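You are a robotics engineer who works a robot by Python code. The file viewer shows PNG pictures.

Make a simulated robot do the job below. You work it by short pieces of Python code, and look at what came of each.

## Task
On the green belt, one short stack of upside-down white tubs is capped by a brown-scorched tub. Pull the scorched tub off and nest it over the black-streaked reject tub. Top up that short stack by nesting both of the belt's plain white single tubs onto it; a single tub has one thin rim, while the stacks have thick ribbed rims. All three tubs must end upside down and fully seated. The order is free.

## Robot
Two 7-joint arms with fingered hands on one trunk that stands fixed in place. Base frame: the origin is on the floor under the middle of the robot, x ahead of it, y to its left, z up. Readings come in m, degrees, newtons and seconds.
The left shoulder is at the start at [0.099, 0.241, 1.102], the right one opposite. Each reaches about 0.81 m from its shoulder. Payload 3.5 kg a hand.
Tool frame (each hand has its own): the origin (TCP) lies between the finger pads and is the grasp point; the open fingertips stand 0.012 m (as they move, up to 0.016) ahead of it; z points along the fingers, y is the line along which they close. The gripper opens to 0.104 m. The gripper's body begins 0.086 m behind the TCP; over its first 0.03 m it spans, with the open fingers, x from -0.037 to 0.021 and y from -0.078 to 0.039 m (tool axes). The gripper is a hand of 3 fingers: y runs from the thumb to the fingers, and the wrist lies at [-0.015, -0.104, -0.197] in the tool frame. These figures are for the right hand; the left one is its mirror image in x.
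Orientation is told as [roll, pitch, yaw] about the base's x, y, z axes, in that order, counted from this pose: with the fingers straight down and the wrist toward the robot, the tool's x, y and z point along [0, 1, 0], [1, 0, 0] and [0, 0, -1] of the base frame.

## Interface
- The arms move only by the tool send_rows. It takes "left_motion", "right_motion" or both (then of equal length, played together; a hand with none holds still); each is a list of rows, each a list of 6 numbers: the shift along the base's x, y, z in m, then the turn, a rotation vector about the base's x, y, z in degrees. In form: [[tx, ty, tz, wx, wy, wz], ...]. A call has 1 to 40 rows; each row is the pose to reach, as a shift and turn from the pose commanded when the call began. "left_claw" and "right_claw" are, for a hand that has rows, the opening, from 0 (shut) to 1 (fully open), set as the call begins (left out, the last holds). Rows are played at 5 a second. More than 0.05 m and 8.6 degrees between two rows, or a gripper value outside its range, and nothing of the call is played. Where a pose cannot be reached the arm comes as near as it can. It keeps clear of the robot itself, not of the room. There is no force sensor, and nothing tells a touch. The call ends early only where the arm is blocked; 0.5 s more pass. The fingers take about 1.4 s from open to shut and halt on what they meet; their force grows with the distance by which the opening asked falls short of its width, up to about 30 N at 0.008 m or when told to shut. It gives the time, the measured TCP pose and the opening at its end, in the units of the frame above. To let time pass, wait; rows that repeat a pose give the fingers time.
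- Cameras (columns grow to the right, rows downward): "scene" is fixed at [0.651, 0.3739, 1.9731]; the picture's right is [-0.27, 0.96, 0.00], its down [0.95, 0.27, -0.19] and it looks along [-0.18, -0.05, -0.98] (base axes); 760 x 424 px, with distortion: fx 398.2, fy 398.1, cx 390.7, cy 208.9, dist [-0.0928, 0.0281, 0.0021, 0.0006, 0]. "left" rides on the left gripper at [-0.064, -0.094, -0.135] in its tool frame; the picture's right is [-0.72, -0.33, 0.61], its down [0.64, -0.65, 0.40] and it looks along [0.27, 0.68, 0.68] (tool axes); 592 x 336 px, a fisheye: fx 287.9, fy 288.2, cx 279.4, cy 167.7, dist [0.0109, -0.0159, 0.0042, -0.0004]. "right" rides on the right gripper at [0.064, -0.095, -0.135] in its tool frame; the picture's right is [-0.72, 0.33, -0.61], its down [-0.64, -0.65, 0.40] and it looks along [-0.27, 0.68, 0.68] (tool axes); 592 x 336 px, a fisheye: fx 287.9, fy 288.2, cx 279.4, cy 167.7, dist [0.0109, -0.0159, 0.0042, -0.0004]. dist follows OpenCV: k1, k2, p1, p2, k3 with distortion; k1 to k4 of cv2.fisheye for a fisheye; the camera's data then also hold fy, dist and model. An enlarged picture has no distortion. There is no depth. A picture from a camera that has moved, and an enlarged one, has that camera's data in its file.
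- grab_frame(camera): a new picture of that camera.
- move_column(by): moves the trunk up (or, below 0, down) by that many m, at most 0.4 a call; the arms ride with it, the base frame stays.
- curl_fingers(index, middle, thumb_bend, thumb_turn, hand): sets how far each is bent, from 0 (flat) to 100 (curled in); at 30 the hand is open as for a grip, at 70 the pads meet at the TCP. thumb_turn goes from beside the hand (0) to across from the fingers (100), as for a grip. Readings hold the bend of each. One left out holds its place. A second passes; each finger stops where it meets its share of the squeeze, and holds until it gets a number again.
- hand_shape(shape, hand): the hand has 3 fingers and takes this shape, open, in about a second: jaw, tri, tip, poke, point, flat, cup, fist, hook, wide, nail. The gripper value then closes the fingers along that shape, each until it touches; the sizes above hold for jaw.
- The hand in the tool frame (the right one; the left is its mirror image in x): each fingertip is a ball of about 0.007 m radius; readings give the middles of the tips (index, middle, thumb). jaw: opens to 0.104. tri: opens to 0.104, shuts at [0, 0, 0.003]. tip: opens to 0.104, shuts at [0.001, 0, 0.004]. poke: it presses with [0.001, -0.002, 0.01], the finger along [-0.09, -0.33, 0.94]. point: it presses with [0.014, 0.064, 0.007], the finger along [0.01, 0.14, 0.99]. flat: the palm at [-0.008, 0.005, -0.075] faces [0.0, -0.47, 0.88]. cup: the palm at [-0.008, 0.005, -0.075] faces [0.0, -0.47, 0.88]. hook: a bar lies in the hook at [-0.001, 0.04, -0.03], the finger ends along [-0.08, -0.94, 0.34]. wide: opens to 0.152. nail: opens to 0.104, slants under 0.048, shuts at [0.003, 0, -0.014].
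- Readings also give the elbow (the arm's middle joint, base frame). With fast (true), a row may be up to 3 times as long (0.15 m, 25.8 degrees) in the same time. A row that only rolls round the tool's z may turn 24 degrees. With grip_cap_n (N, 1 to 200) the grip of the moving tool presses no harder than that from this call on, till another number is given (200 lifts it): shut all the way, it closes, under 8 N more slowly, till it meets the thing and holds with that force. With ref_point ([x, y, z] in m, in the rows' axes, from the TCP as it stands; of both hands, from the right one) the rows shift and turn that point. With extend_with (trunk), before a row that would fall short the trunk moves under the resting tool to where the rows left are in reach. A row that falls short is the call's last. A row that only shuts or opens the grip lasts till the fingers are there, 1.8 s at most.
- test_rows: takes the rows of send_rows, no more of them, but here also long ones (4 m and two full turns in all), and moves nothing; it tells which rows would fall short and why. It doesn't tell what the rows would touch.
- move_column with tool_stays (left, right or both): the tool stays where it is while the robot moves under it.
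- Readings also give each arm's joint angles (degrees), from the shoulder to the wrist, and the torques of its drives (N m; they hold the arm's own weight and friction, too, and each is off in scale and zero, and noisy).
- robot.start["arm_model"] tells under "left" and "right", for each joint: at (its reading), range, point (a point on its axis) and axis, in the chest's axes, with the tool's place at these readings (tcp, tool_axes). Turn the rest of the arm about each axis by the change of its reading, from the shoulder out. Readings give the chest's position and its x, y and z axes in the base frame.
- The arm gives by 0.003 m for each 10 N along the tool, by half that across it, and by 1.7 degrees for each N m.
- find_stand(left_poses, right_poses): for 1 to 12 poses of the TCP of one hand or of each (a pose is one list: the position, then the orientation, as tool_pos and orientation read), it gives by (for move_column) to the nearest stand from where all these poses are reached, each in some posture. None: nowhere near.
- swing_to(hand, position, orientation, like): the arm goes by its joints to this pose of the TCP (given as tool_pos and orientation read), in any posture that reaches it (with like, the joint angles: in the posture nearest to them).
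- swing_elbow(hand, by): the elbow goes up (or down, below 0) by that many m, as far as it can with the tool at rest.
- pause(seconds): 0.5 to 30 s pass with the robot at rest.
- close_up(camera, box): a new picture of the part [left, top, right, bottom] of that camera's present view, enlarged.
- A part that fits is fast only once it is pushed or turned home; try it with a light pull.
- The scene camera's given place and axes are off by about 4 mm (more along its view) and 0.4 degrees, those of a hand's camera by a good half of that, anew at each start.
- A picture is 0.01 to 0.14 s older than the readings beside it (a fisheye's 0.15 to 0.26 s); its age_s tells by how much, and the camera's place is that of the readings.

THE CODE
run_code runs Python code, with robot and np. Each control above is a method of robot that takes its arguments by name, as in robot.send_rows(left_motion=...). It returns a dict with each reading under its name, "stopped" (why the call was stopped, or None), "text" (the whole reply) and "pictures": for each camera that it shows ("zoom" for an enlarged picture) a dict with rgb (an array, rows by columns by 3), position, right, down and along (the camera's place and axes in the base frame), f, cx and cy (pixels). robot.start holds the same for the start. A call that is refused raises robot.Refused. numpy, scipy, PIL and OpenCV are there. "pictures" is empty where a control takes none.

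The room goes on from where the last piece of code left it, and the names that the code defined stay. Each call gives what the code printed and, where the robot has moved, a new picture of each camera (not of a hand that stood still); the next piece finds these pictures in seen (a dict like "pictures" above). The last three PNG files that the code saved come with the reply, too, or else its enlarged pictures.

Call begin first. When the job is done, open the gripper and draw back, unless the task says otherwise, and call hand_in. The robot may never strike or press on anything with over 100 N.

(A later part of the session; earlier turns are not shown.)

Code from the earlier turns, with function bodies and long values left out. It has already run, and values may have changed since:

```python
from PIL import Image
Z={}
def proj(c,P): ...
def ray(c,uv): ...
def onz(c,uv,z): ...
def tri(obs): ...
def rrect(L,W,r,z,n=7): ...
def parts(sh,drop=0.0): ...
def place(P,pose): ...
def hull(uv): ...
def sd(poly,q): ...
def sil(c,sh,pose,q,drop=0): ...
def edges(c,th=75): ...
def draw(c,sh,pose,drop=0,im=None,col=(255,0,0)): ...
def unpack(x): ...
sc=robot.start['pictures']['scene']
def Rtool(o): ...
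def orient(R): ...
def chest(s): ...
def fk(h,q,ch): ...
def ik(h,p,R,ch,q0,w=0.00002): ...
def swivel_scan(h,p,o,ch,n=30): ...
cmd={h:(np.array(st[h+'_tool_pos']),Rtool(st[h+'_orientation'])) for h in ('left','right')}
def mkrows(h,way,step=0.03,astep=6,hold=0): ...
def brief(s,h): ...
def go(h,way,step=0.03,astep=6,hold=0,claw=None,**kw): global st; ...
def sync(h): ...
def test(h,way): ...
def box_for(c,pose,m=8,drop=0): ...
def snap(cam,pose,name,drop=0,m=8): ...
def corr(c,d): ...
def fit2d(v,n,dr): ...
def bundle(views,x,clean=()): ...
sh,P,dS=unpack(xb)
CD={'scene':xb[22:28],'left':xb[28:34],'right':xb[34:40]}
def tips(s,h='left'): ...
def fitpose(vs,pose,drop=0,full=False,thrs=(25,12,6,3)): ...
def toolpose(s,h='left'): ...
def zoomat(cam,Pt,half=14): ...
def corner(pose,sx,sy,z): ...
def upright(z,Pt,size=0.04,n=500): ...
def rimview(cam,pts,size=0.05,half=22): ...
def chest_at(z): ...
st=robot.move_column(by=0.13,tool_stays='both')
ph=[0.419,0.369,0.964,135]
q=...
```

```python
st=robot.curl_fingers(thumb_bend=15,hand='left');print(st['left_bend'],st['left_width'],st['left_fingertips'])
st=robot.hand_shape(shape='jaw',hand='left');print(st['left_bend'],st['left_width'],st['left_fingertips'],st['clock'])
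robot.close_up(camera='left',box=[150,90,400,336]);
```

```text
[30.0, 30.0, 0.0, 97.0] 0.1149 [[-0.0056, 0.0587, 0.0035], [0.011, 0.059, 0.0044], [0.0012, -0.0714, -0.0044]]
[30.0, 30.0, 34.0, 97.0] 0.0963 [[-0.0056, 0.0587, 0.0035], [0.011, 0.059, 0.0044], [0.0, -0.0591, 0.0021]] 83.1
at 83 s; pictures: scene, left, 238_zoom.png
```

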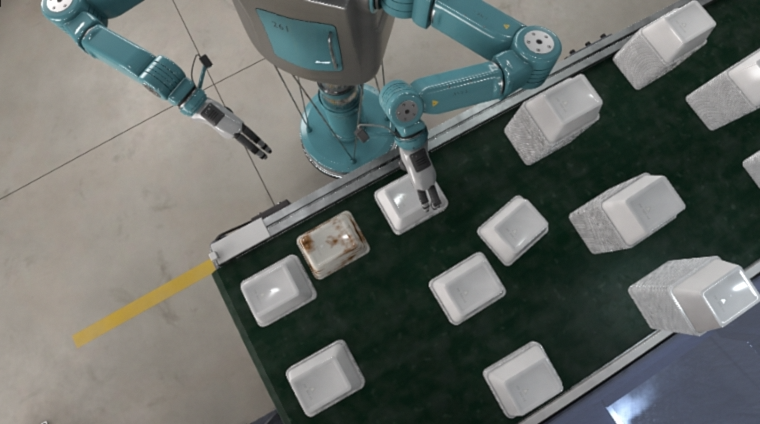

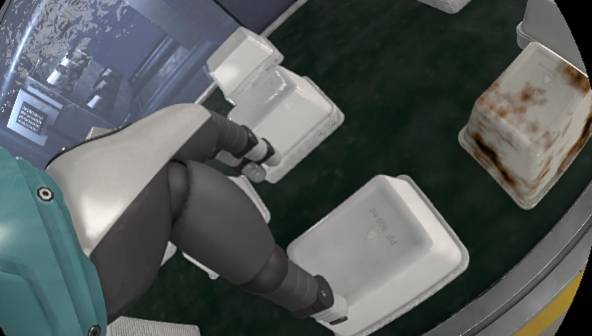

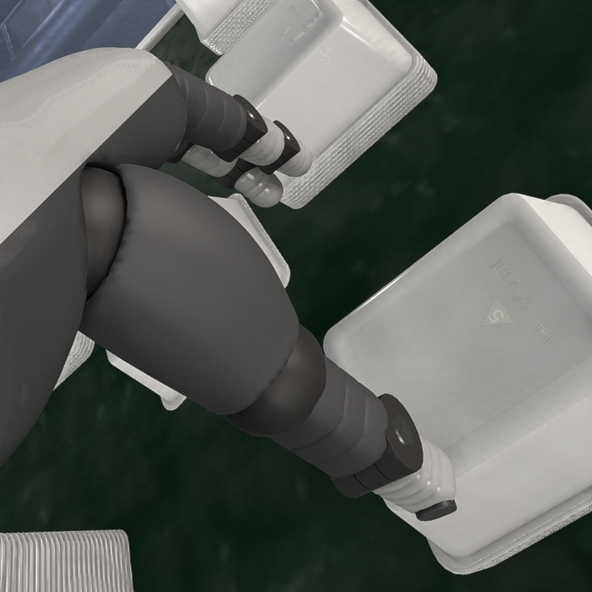

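```python
go('left',[(cmd['left'][0],None)],hold=2,claw=0.3);print(st['left_bend'],st['left_fingertips'])
go('left',[(cmd['left'][0],None)],hold=2,claw=1.0);print(st['left_bend'],st['left_fingertips'])
go('left',[([0.421,0.649,1.09],[0,0,55.1])],step=0.02,hold=1)
go('left',[([0.421,0.649,1.04],None)],step=0.012,hold=2)
snap('left',P['B'],'t1',m=20);snap('scene',P['B'],'t2',m=15)
xB=fitpose(['t1'],P['B'],0,thrs=(20,8,4,3))
c=corr(Z['t1'],CD['left']);Image.fromarray(draw(c,sh,xB)).save('f1.png')
```

```text
t 85.3 stopped None left [0.4183, 0.3695, 1.1115] [-0.2, 0.0, 45.0] w 0.0305 q [110.1, 74.4, -95.4, 130.9, 62.1, -100.1, 97.0] elb [0.1583, 0.5253, 1.2819] tq [9.29, -1.75, 6.29, 0.09, -0.49, -0.01, 0.26] chest [0.0324, -0.0008, 1.2591]
[58.0, 58.0, 58.0, 100.0] [[-0.0063, 0.0223, 0.0037], [0.0103, 0.0234, 0.0038], [0.0004, -0.0242, 0.0029]]
t 90.9 stopped None left [0.4183, 0.3695, 1.1115] [-0.2, 0.0, 45.0] w 0.0958 q [110.1, 74.4, -95.4, 130.9, 62.1, -100.1, 97.0] elb [0.1583, 0.5253, 1.2819] tq [9.23, -1.74, 6.24, 0.01, -0.5, 0.0, 0.24] chest [0.0324, -0.0008, 1.2591]
[31.0, 30.0, 34.0, 98.0] [[-0.0058, 0.0595, 0.002], [0.0117, 0.0585, 0.0044], [0.0004, -0.0599, 0.0007]]
t 94.4 stopped None left [0.4197, 0.6494, 1.0891] [0.0, 0.4, 54.9] w 0.0958 q [102.0, 91.7, -91.0, 91.5, 59.7, -74.9, 57.2] elb [0.071, 0.5422, 1.2603] tq [6.93, -1.12, 6.83, 1.09, -0.41, 0.42, 0.29] chest [0.0323, -0.0007, 1.2591]
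t 96.0 stopped None left [0.418, 0.6489, 1.0394] [0.1, 0.3, 55.1] w 0.0958 q [96.3, 91.9, -95.0, 91.6, 57.7, -66.6, 62.5] elb [0.0709, 0.5445, 1.257] tq [7.82, 0.26, 7.26, 0.88, -0.35, 0.24, 0.28] chest [0.0323, -0.0008, 1.2591]
['t1'] [  0.4213   0.6508   0.9305 145.1858] rms 0.42 279
at 97 s; pictures: scene, left, f1.png
```

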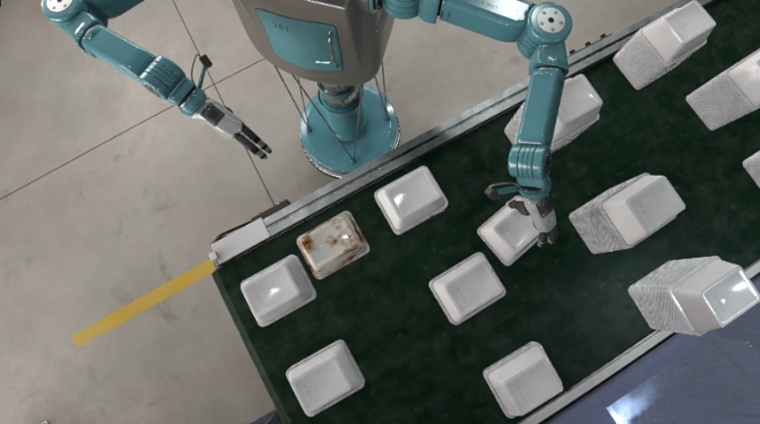

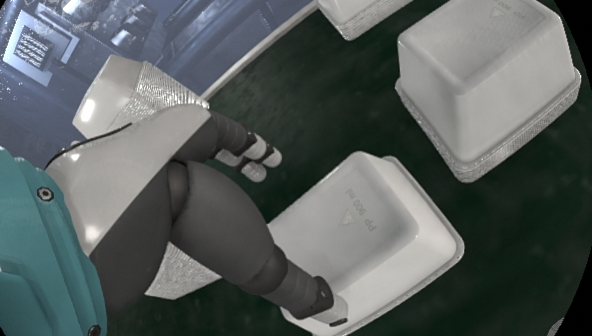

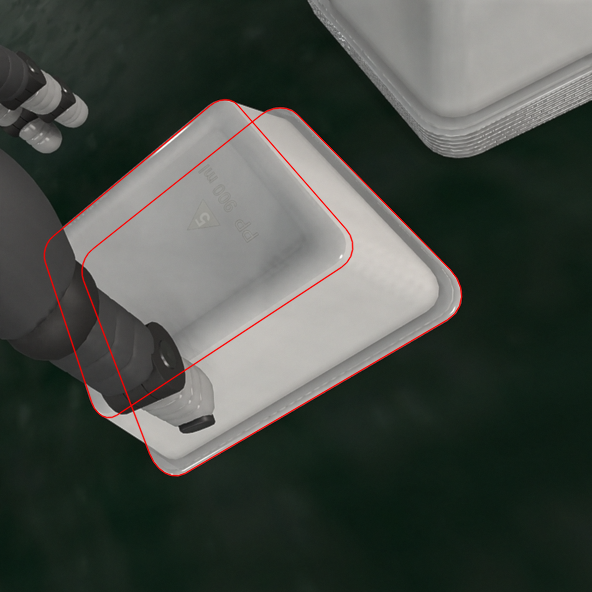

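```python
go('left',[([0.4225,0.6515,1.012],None)],step=0.007,hold=2)
snap('left',xB,'t1',m=15)
x1=fitpose(['t1'],xB,0,thrs=(15,8,4,3))
err=x1[:2]-np.array(st['left_tool_pos'][:2]);print(err)
if np.linalg.norm(x1[:3]-xB[:3])<0.004 and np.linalg.norm(err)<0.004:
    go('left',[(np.r_[cmd['left'][0][:2]+0.5*err,0.980],None)],step=0.006,hold=2);print(tips(st))
    snap('left',xB,'t1',m=15)
    x1=fitpose(['t1'],xB,0,thrs=(15,8,4,3))
c=corr(Z['t1'],CD['left']);Image.fromarray(draw(c,sh,x1)).save('f1.png')
```

```text
t 100.3 stopped None left [0.4212, 0.6518, 1.0132] [0.0, 0.3, 55.1] w 0.0958 q [93.2, 90.9, -97.0, 90.1, 56.7, -61.9, 65.1] elb [0.0739, 0.542, 1.2562] tq [7.03, 0.06, 7.04, 0.81, -0.42, 0.21, 0.27] chest [0.0323, -0.0008, 1.2591]
['t1'] [  0.4223   0.6501   0.9294 145.0915] rms 0.46 304
[ 0.0011 -0.0017]
t 102.7 stopped None left [0.4235, 0.6501, 0.9792] [0.0, 0.3, 55.1] w 0.0958 q [89.4, 89.3, -99.4, 88.6, 54.9, -56.9, 69.3] elb [0.0843, 0.5434, 1.2499] tq [8.08, 1.78, 6.91, 0.52, -0.31, 0.23, 0.24] chest [0.0324, -0.0008, 1.2591]
[[0.4623 0.6956 0.9769]
 [0.4474 0.7048 0.9745]
 [0.3889 0.6012 0.9788]]
['t1'] [  0.4218   0.6501   0.9303 145.056 ] rms 0.39 307
at 103 s; pictures: scene, left, f1.png
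```

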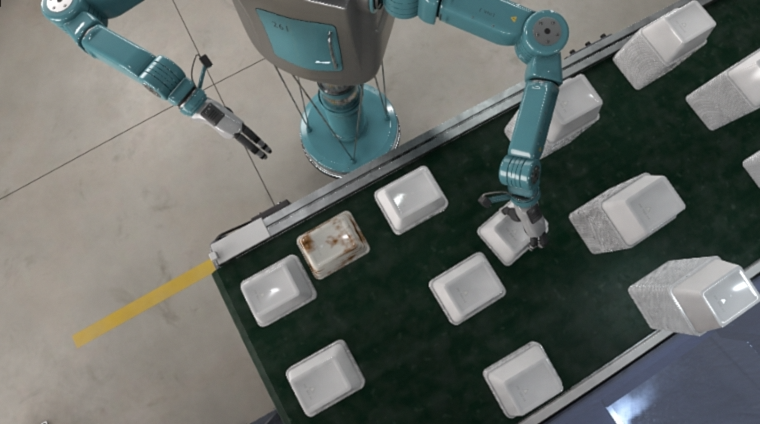

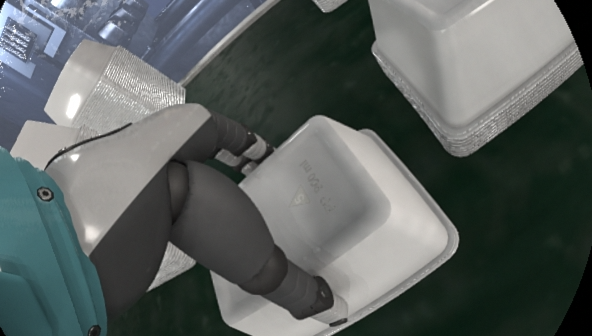

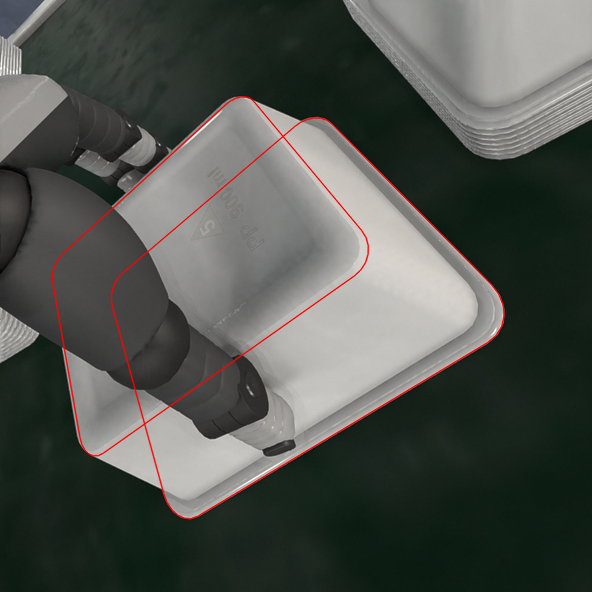

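```python
go('left',[(cmd['left'][0],None)],hold=5,claw=0.0,grip_cap_n=5);print(tips(st),st['left_bend'])
gB=cmd['left'][0].copy()
go('left',[(gB+[0,0,0.025],None)],step=0.005,hold=2)
ph=x1+[0,0,0.024,0]
snap('left',ph,'t1',m=15)
c=corr(Z['t1'],CD['left']);Image.fromarray(draw(c,sh,ph)).save('f1.png')
```

```text
t 106.7 stopped None left [0.4233, 0.6501, 0.9796] [0.0, 0.3, 55.1] w 0.0883 q [89.4, 89.3, -99.3, 88.6, 55.0, -57.0, 69.2] elb [0.0843, 0.5434, 1.2499] tq [7.73, 1.3, 6.76, 0.16, -0.39, 0.23, 0.24] chest [0.0323, -0.0009, 1.2591]
[[0.4578 0.6883 0.9752]
 [0.444  0.6986 0.9756]
 [0.3935 0.6074 0.9764]] [36.0, 35.0, 36.0, 98.0]
t 108.2 stopped None left [0.4213, 0.65, 1.0048] [0.0, 0.3, 55.1] w 0.0882 q [91.2, 90.6, -96.4, 90.0, 56.2, -60.9, 66.2] elb [0.0792, 0.5399, 1.2522] tq [7.92, 1.13, 7.01, 0.51, -0.36, 0.31, 0.26] chest [0.0324, -0.0008, 1.2591]
at 108 s; pictures: scene, left, f1.png
```

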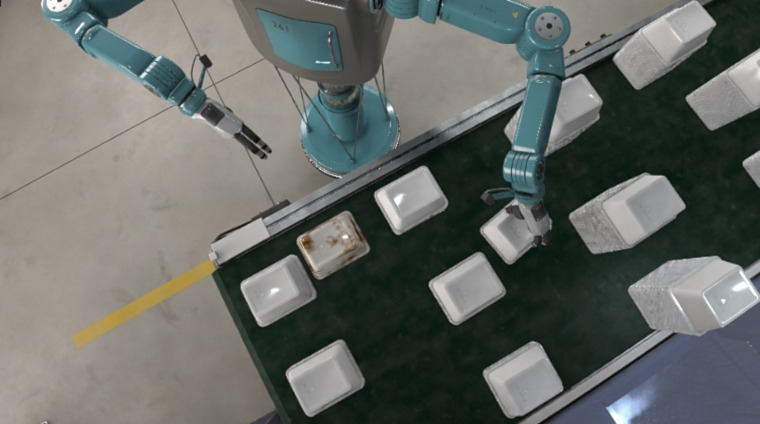

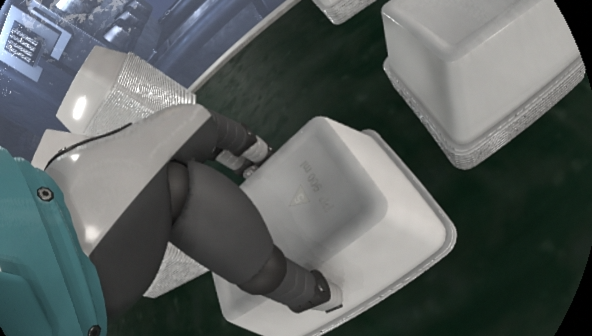

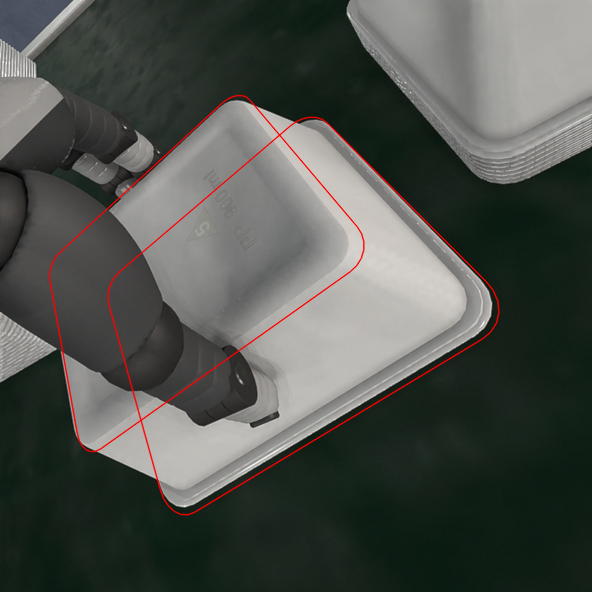

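```python
go('left',[(np.r_[gB[:2],1.108],None)],step=0.012)
go('left',[([0.4205,0.3680,1.108],[0,0,45])],step=0.018,hold=2)
pS=[0.4192,0.3689,0.9579,135]
ph=[0.4192,0.3689,1.057,135]
snap('right',ph,'t2',0.125,m=10);snap('left',ph,'t3',0.125)
Image.fromarray(np.hstack([draw(corr(Z[v],CD[Z[v]['cam']]),sh,pS,0.027,im=draw(corr(Z[v],CD[Z[v]['cam']]),sh,ph),col=(0,255,255)) for v in ('t2','t3')])).save('f2.png')
```

```text
t 110.4 stopped None left [0.4225, 0.6515, 1.1081] [0.0, 0.3, 55.1] w 0.0881 q [98.3, 90.7, -84.2, 89.8, 60.2, -77.3, 55.0] elb [0.0775, 0.5455, 1.2617] tq [7.9, -0.99, 7.12, 0.49, -0.36, 0.35, 0.21] chest [0.0325, -0.0008, 1.2591]
t 114.1 stopped None left [0.4193, 0.3685, 1.1071] [-0.1, 0.1, 44.9] w 0.0881 q [99.5, 74.0, -86.0, 130.7, 59.7, -101.5, 96.3] elb [0.1629, 0.524, 1.2712] tq [8.99, -0.02, 6.45, 0.04, -0.42, 0.08, 0.19] chest [0.031, 0.0004, 1.2659]
at 114 s; pictures: scene, left, f2.png
```

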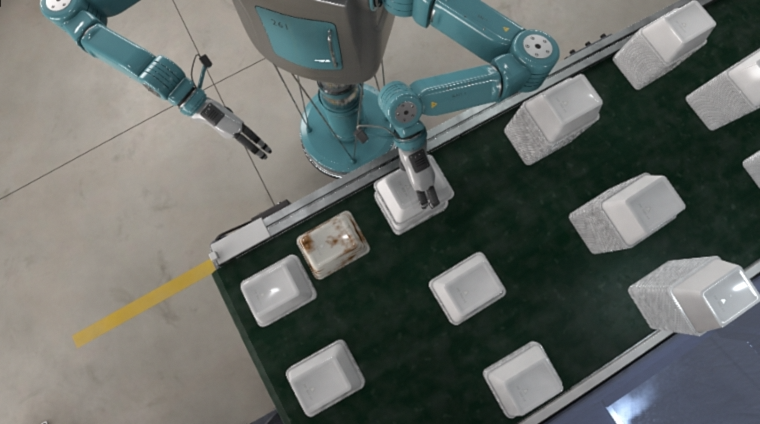

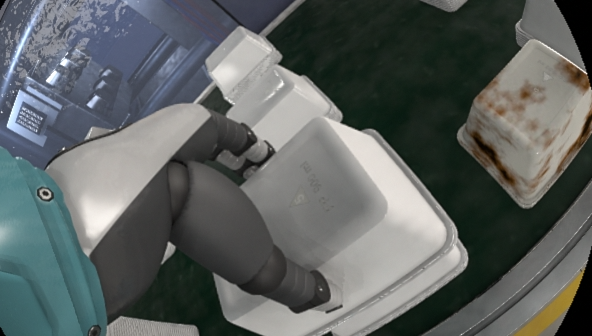

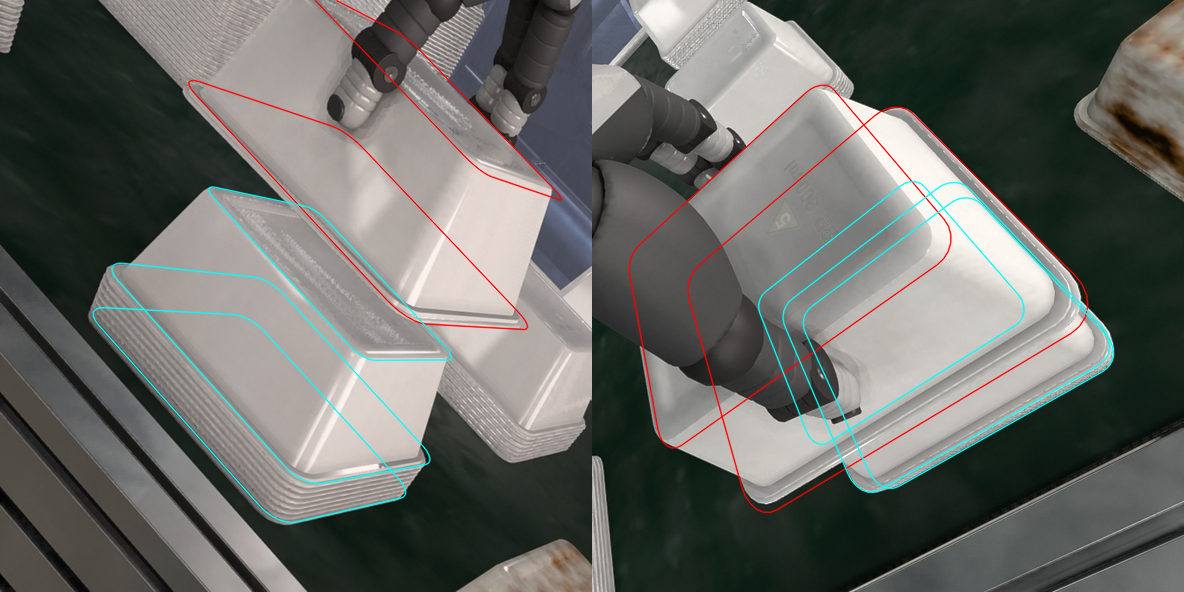

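```python
go('left',[([0.4205,0.3675,1.055],None)],step=0.01)
go('left',[([0.4205,0.3675,1.019],None)],step=0.006,hold=2)
ph=[0.419,0.369,0.968,135]
snap('right',ph,'t2',0.037,m=10);snap('left',ph,'t3',0.037)
Image.fromarray(np.hstack([Z[v]['rgb'] for v in ('t2','t3')])).save('f2.png')
```

```text
t 115.7 stopped None left [0.4197, 0.3673, 1.0545] [-0.1, 0.2, 44.9] w 0.0888 q [92.1, 74.2, -89.6, 131.1, 51.8, -96.0, 100.3] elb [0.1611, 0.5228, 1.2601] tq [9.23, 0.99, 6.23, 1.0, -0.57, 0.03, 0.27] chest [0.0309, 0.0004, 1.2658]
t 117.5 stopped None left [0.4208, 0.368, 1.0179] [-0.1, 0.2, 45.0] w 0.0888 q [87.2, 73.7, -92.0, 130.2, 46.3, -92.4, 103.1] elb [0.1622, 0.5245, 1.2476] tq [9.0, 0.95, 6.14, 1.47, -0.38, 0.01, 0.21] chest [0.031, 0.0004, 1.2658]
at 118 s; pictures: scene, left, f2.png
```

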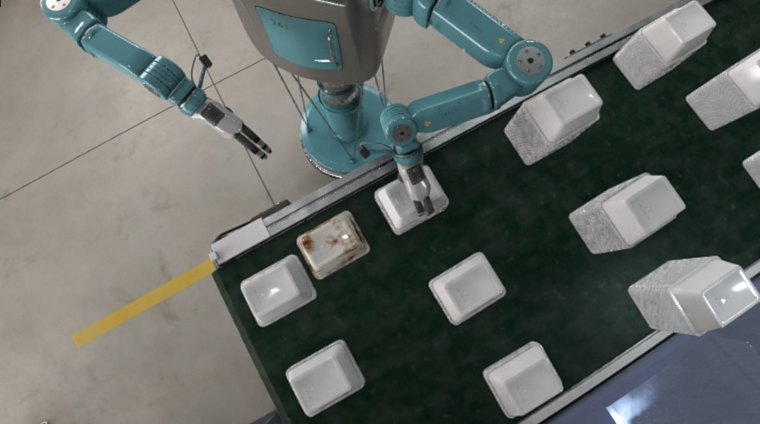

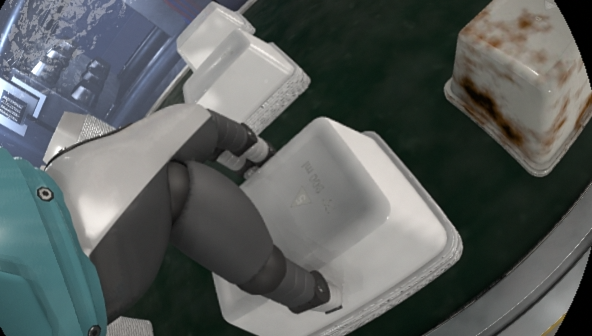

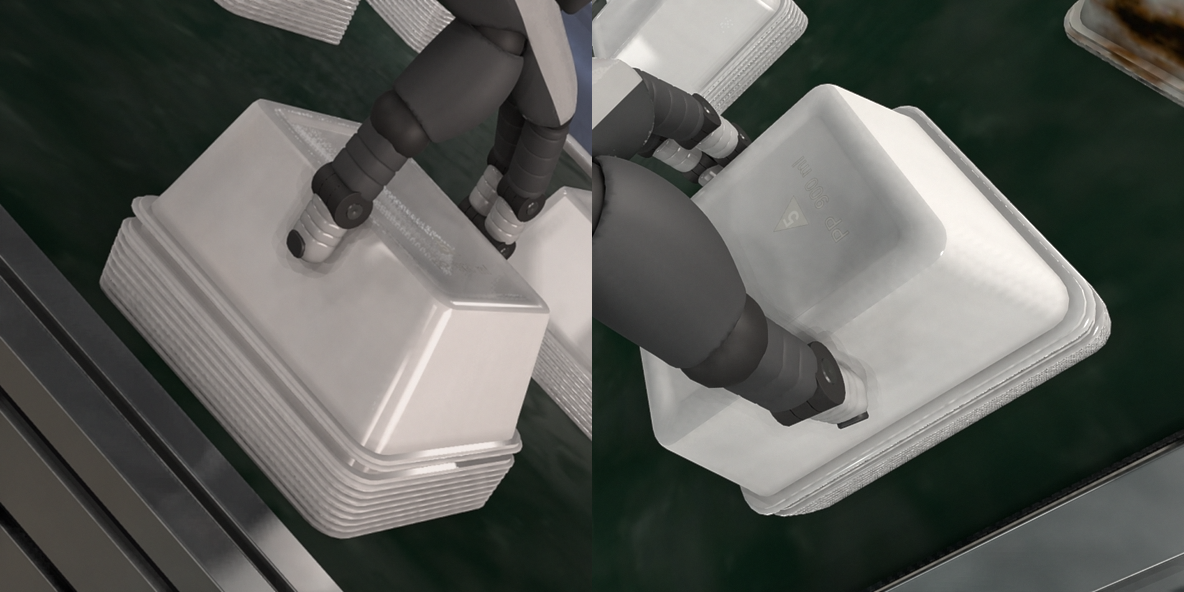

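```python
go('left',[([0.4205,0.3675,1.015],None)],step=0.002,hold=1)
go('left',[(cmd['left'][0],None)],hold=4,claw=1.0);print(st['left_bend'],st['left_fingertips'])
ft=np.array(st['left_fingertips'])
if ft[0,1]-ft[2,1]>0.113:
    go('left',[([0.4205,0.3675,1.04],None)],step=0.006)
    go('left',[([0.4205,0.3675,1.13],None)],step=0.015,hold=1)
Image.fromarray(rimview('right',[corner(P['S'],1,1,0.95),corner(P['S'],-1,1,0.95),corner(P['S'],-1,-1,0.95)],half=18)).save('f1.png')
```

```text
t 118.2 stopped None left [0.4204, 0.3677, 1.0146] [-0.1, 0.1, 45.0] w 0.0888 q [86.7, 73.7, -92.2, 130.1, 45.8, -92.0, 103.3] elb [0.1642, 0.5208, 1.2466] tq [8.83, 0.83, 5.96, 1.1, -0.41, 0.02, 0.26] chest [0.0309, 0.0004, 1.2658]
t 120.2 stopped None left [0.4204, 0.3676, 1.0145] [-0.1, 0.2, 44.9] w 0.099 q [86.7, 73.7, -92.2, 130.1, 45.8, -92.0, 103.2] elb [0.1606, 0.5209, 1.2485] tq [9.46, 1.13, 6.21, 1.19, -0.49, -0.07, 0.24] chest [0.0309, 0.0004, 1.2658]
[30.0, 30.0, 33.0, 97.0] [[-0.0059, 0.0581, 0.0027], [0.0102, 0.059, 0.0042], [-0.0005, -0.0594, 0.0019]]
t 121.6 stopped None left [0.4214, 0.3678, 1.0387] [-0.1, 0.2, 44.9] w 0.099 q [89.1, 74.1, -89.6, 130.9, 49.4, -94.7, 101.2] elb [0.1588, 0.5245, 1.2526] tq [9.89, 0.59, 6.49, 0.7, -0.4, -0.15, 0.21] chest [0.0308, 0.0004, 1.2659]
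t 123.1 stopped None left [0.4188, 0.3687, 1.1298] [-0.1, 0.2, 44.9] w 0.099 q [104.3, 73.4, -85.1, 129.8, 63.8, -104.3, 94.6] elb [0.1639, 0.5209, 1.2794] tq [9.55, -1.5, 6.29, -0.29, -0.47, -0.03, 0.22] chest [0.0311, -0.0, 1.2605]
at 123 s; pictures: scene, left, f1.png
```

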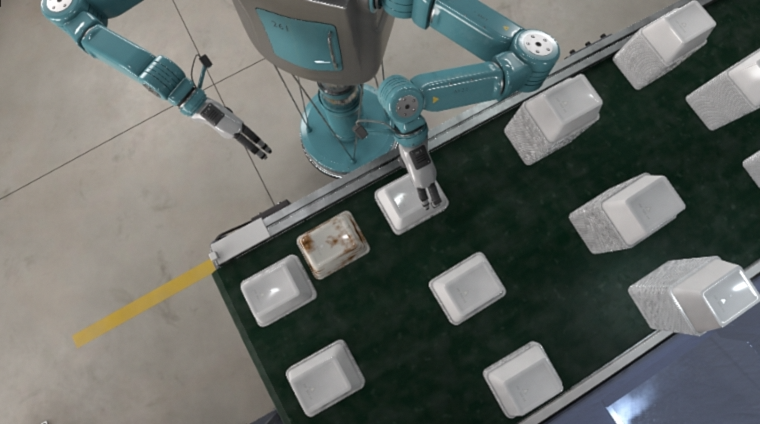

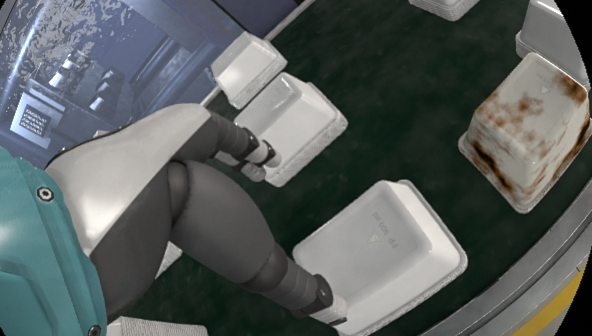

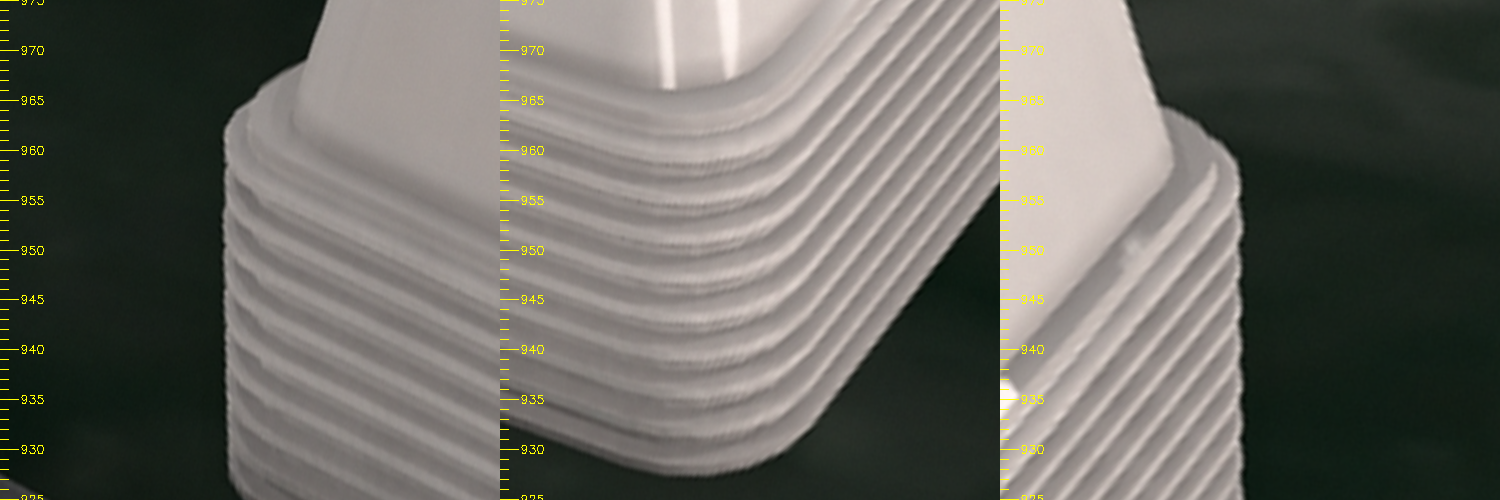

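```python
im1=rimview('left',[corner(P['R'],1,-1,0.94),corner(P['R'],1,1,0.94)],size=0.05,half=18)
im0=upright(Z['rS2'],corner(P['S'],-1,1,0.95),0.05)
Image.fromarray(np.hstack([im1,im0])).save('f1.png')
test('left',[([0.42,0.369,1.22],None),([0.36,0.40,1.33],[0,0,15])])
go('left',[([0.42,0.369,1.20],None)],step=0.02)
go('left',[([0.36,0.40,1.33],[0,0,15])],step=0.02,hold=1)
go('right',[([0.38,-0.10,1.14],[0,0,45])],hold=1)
now=robot.grab_frame(camera='scene')['pictures']['scene']
Image.fromarray(np.clip(abs(now['rgb'].astype(int)-sc['rgb'])*2,0,255).astype(np.uint8)).save('f3.png')
z=robot.close_up(camera='scene',box=[280,150,470,290])['pictures']['zoom'];Image.fromarray(z['rgb']).save('f2.png')
```

```text
every row is in reach
left fingertips at the last pose, as now bent (base frame): [[0.417, 0.41, 1.327], [0.414, 0.426, 1.326], [0.303, 0.385, 1.328]]
t 124.3 stopped None left [0.4188, 0.3695, 1.1992] [-0.1, 0.3, 44.9] w 0.099 q [110.9, 70.2, -78.4, 124.3, 71.1, -112.2, 88.9] elb [0.1722, 0.5167, 1.2987] tq [9.86, -1.83, 5.99, -0.49, -0.53, 0.04, 0.22] chest [0.0313, -0.0001, 1.2605]
t 126.4 stopped None left [0.3597, 0.3993, 1.3295] [0.2, -0.1, 14.8] w 0.099 q [125.7, 76.2, -64.6, 113.6, 89.3, -114.3, 47.3] elb [0.1283, 0.5269, 1.3191] tq [7.24, -4.53, 4.67, -0.76, -0.38, 0.33, 0.3] chest [0.0326, -0.0003, 1.2621]
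t 127.8 stopped None right [0.3788, -0.1001, 1.1421] [0.0, -0.6, 44.9] w 0.1036 q [107.5, 51.3, -85.4, 134.0, -98.9, 66.0, -137.1] elb [0.2584, -0.4562, 1.3085] tq [7.25, -1.94, 4.76, -1.81, -0.14, -0.3, 0.11] chest [0.0322, -0.0002, 1.2622]
at 128 s; pictures: scene, right, left, f1.png, f3.png, f2.png
```

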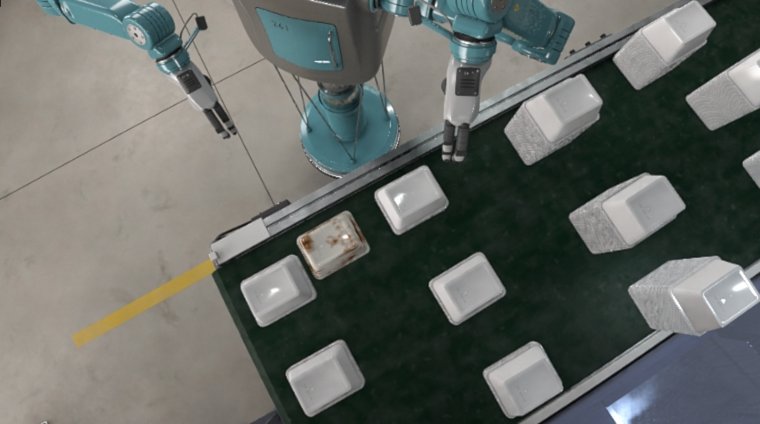

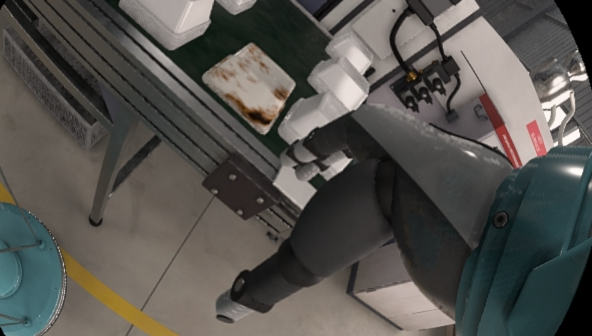

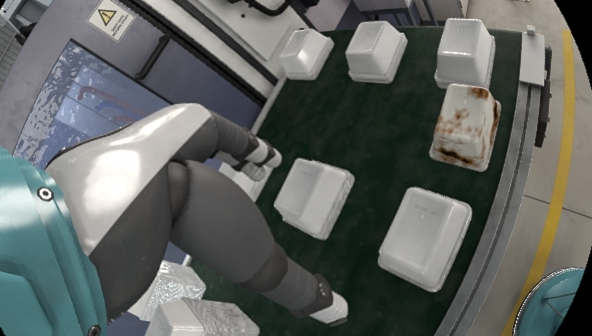

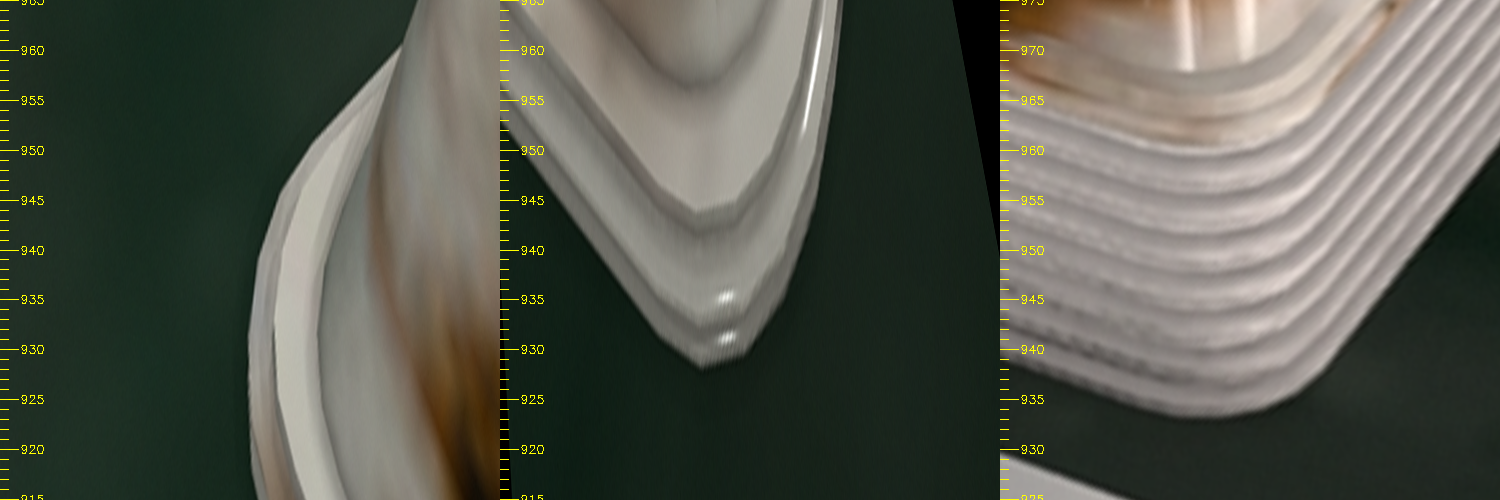

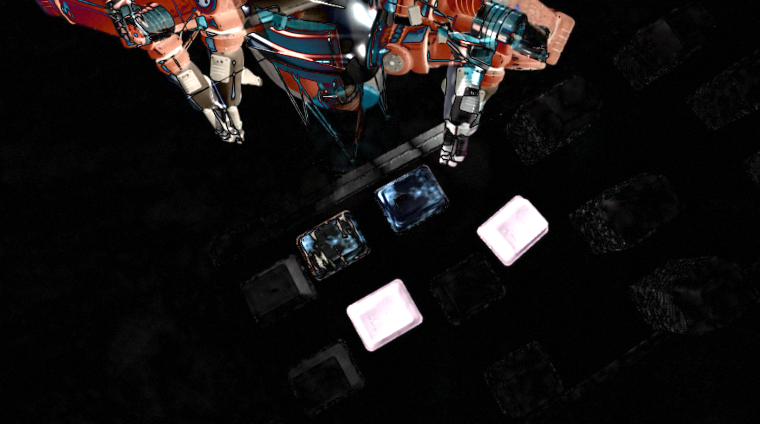

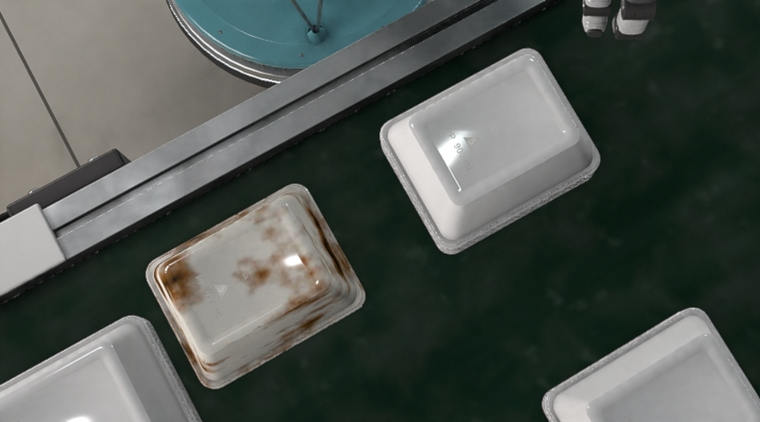

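Request:
hand_in()

```text
Handed in.
```

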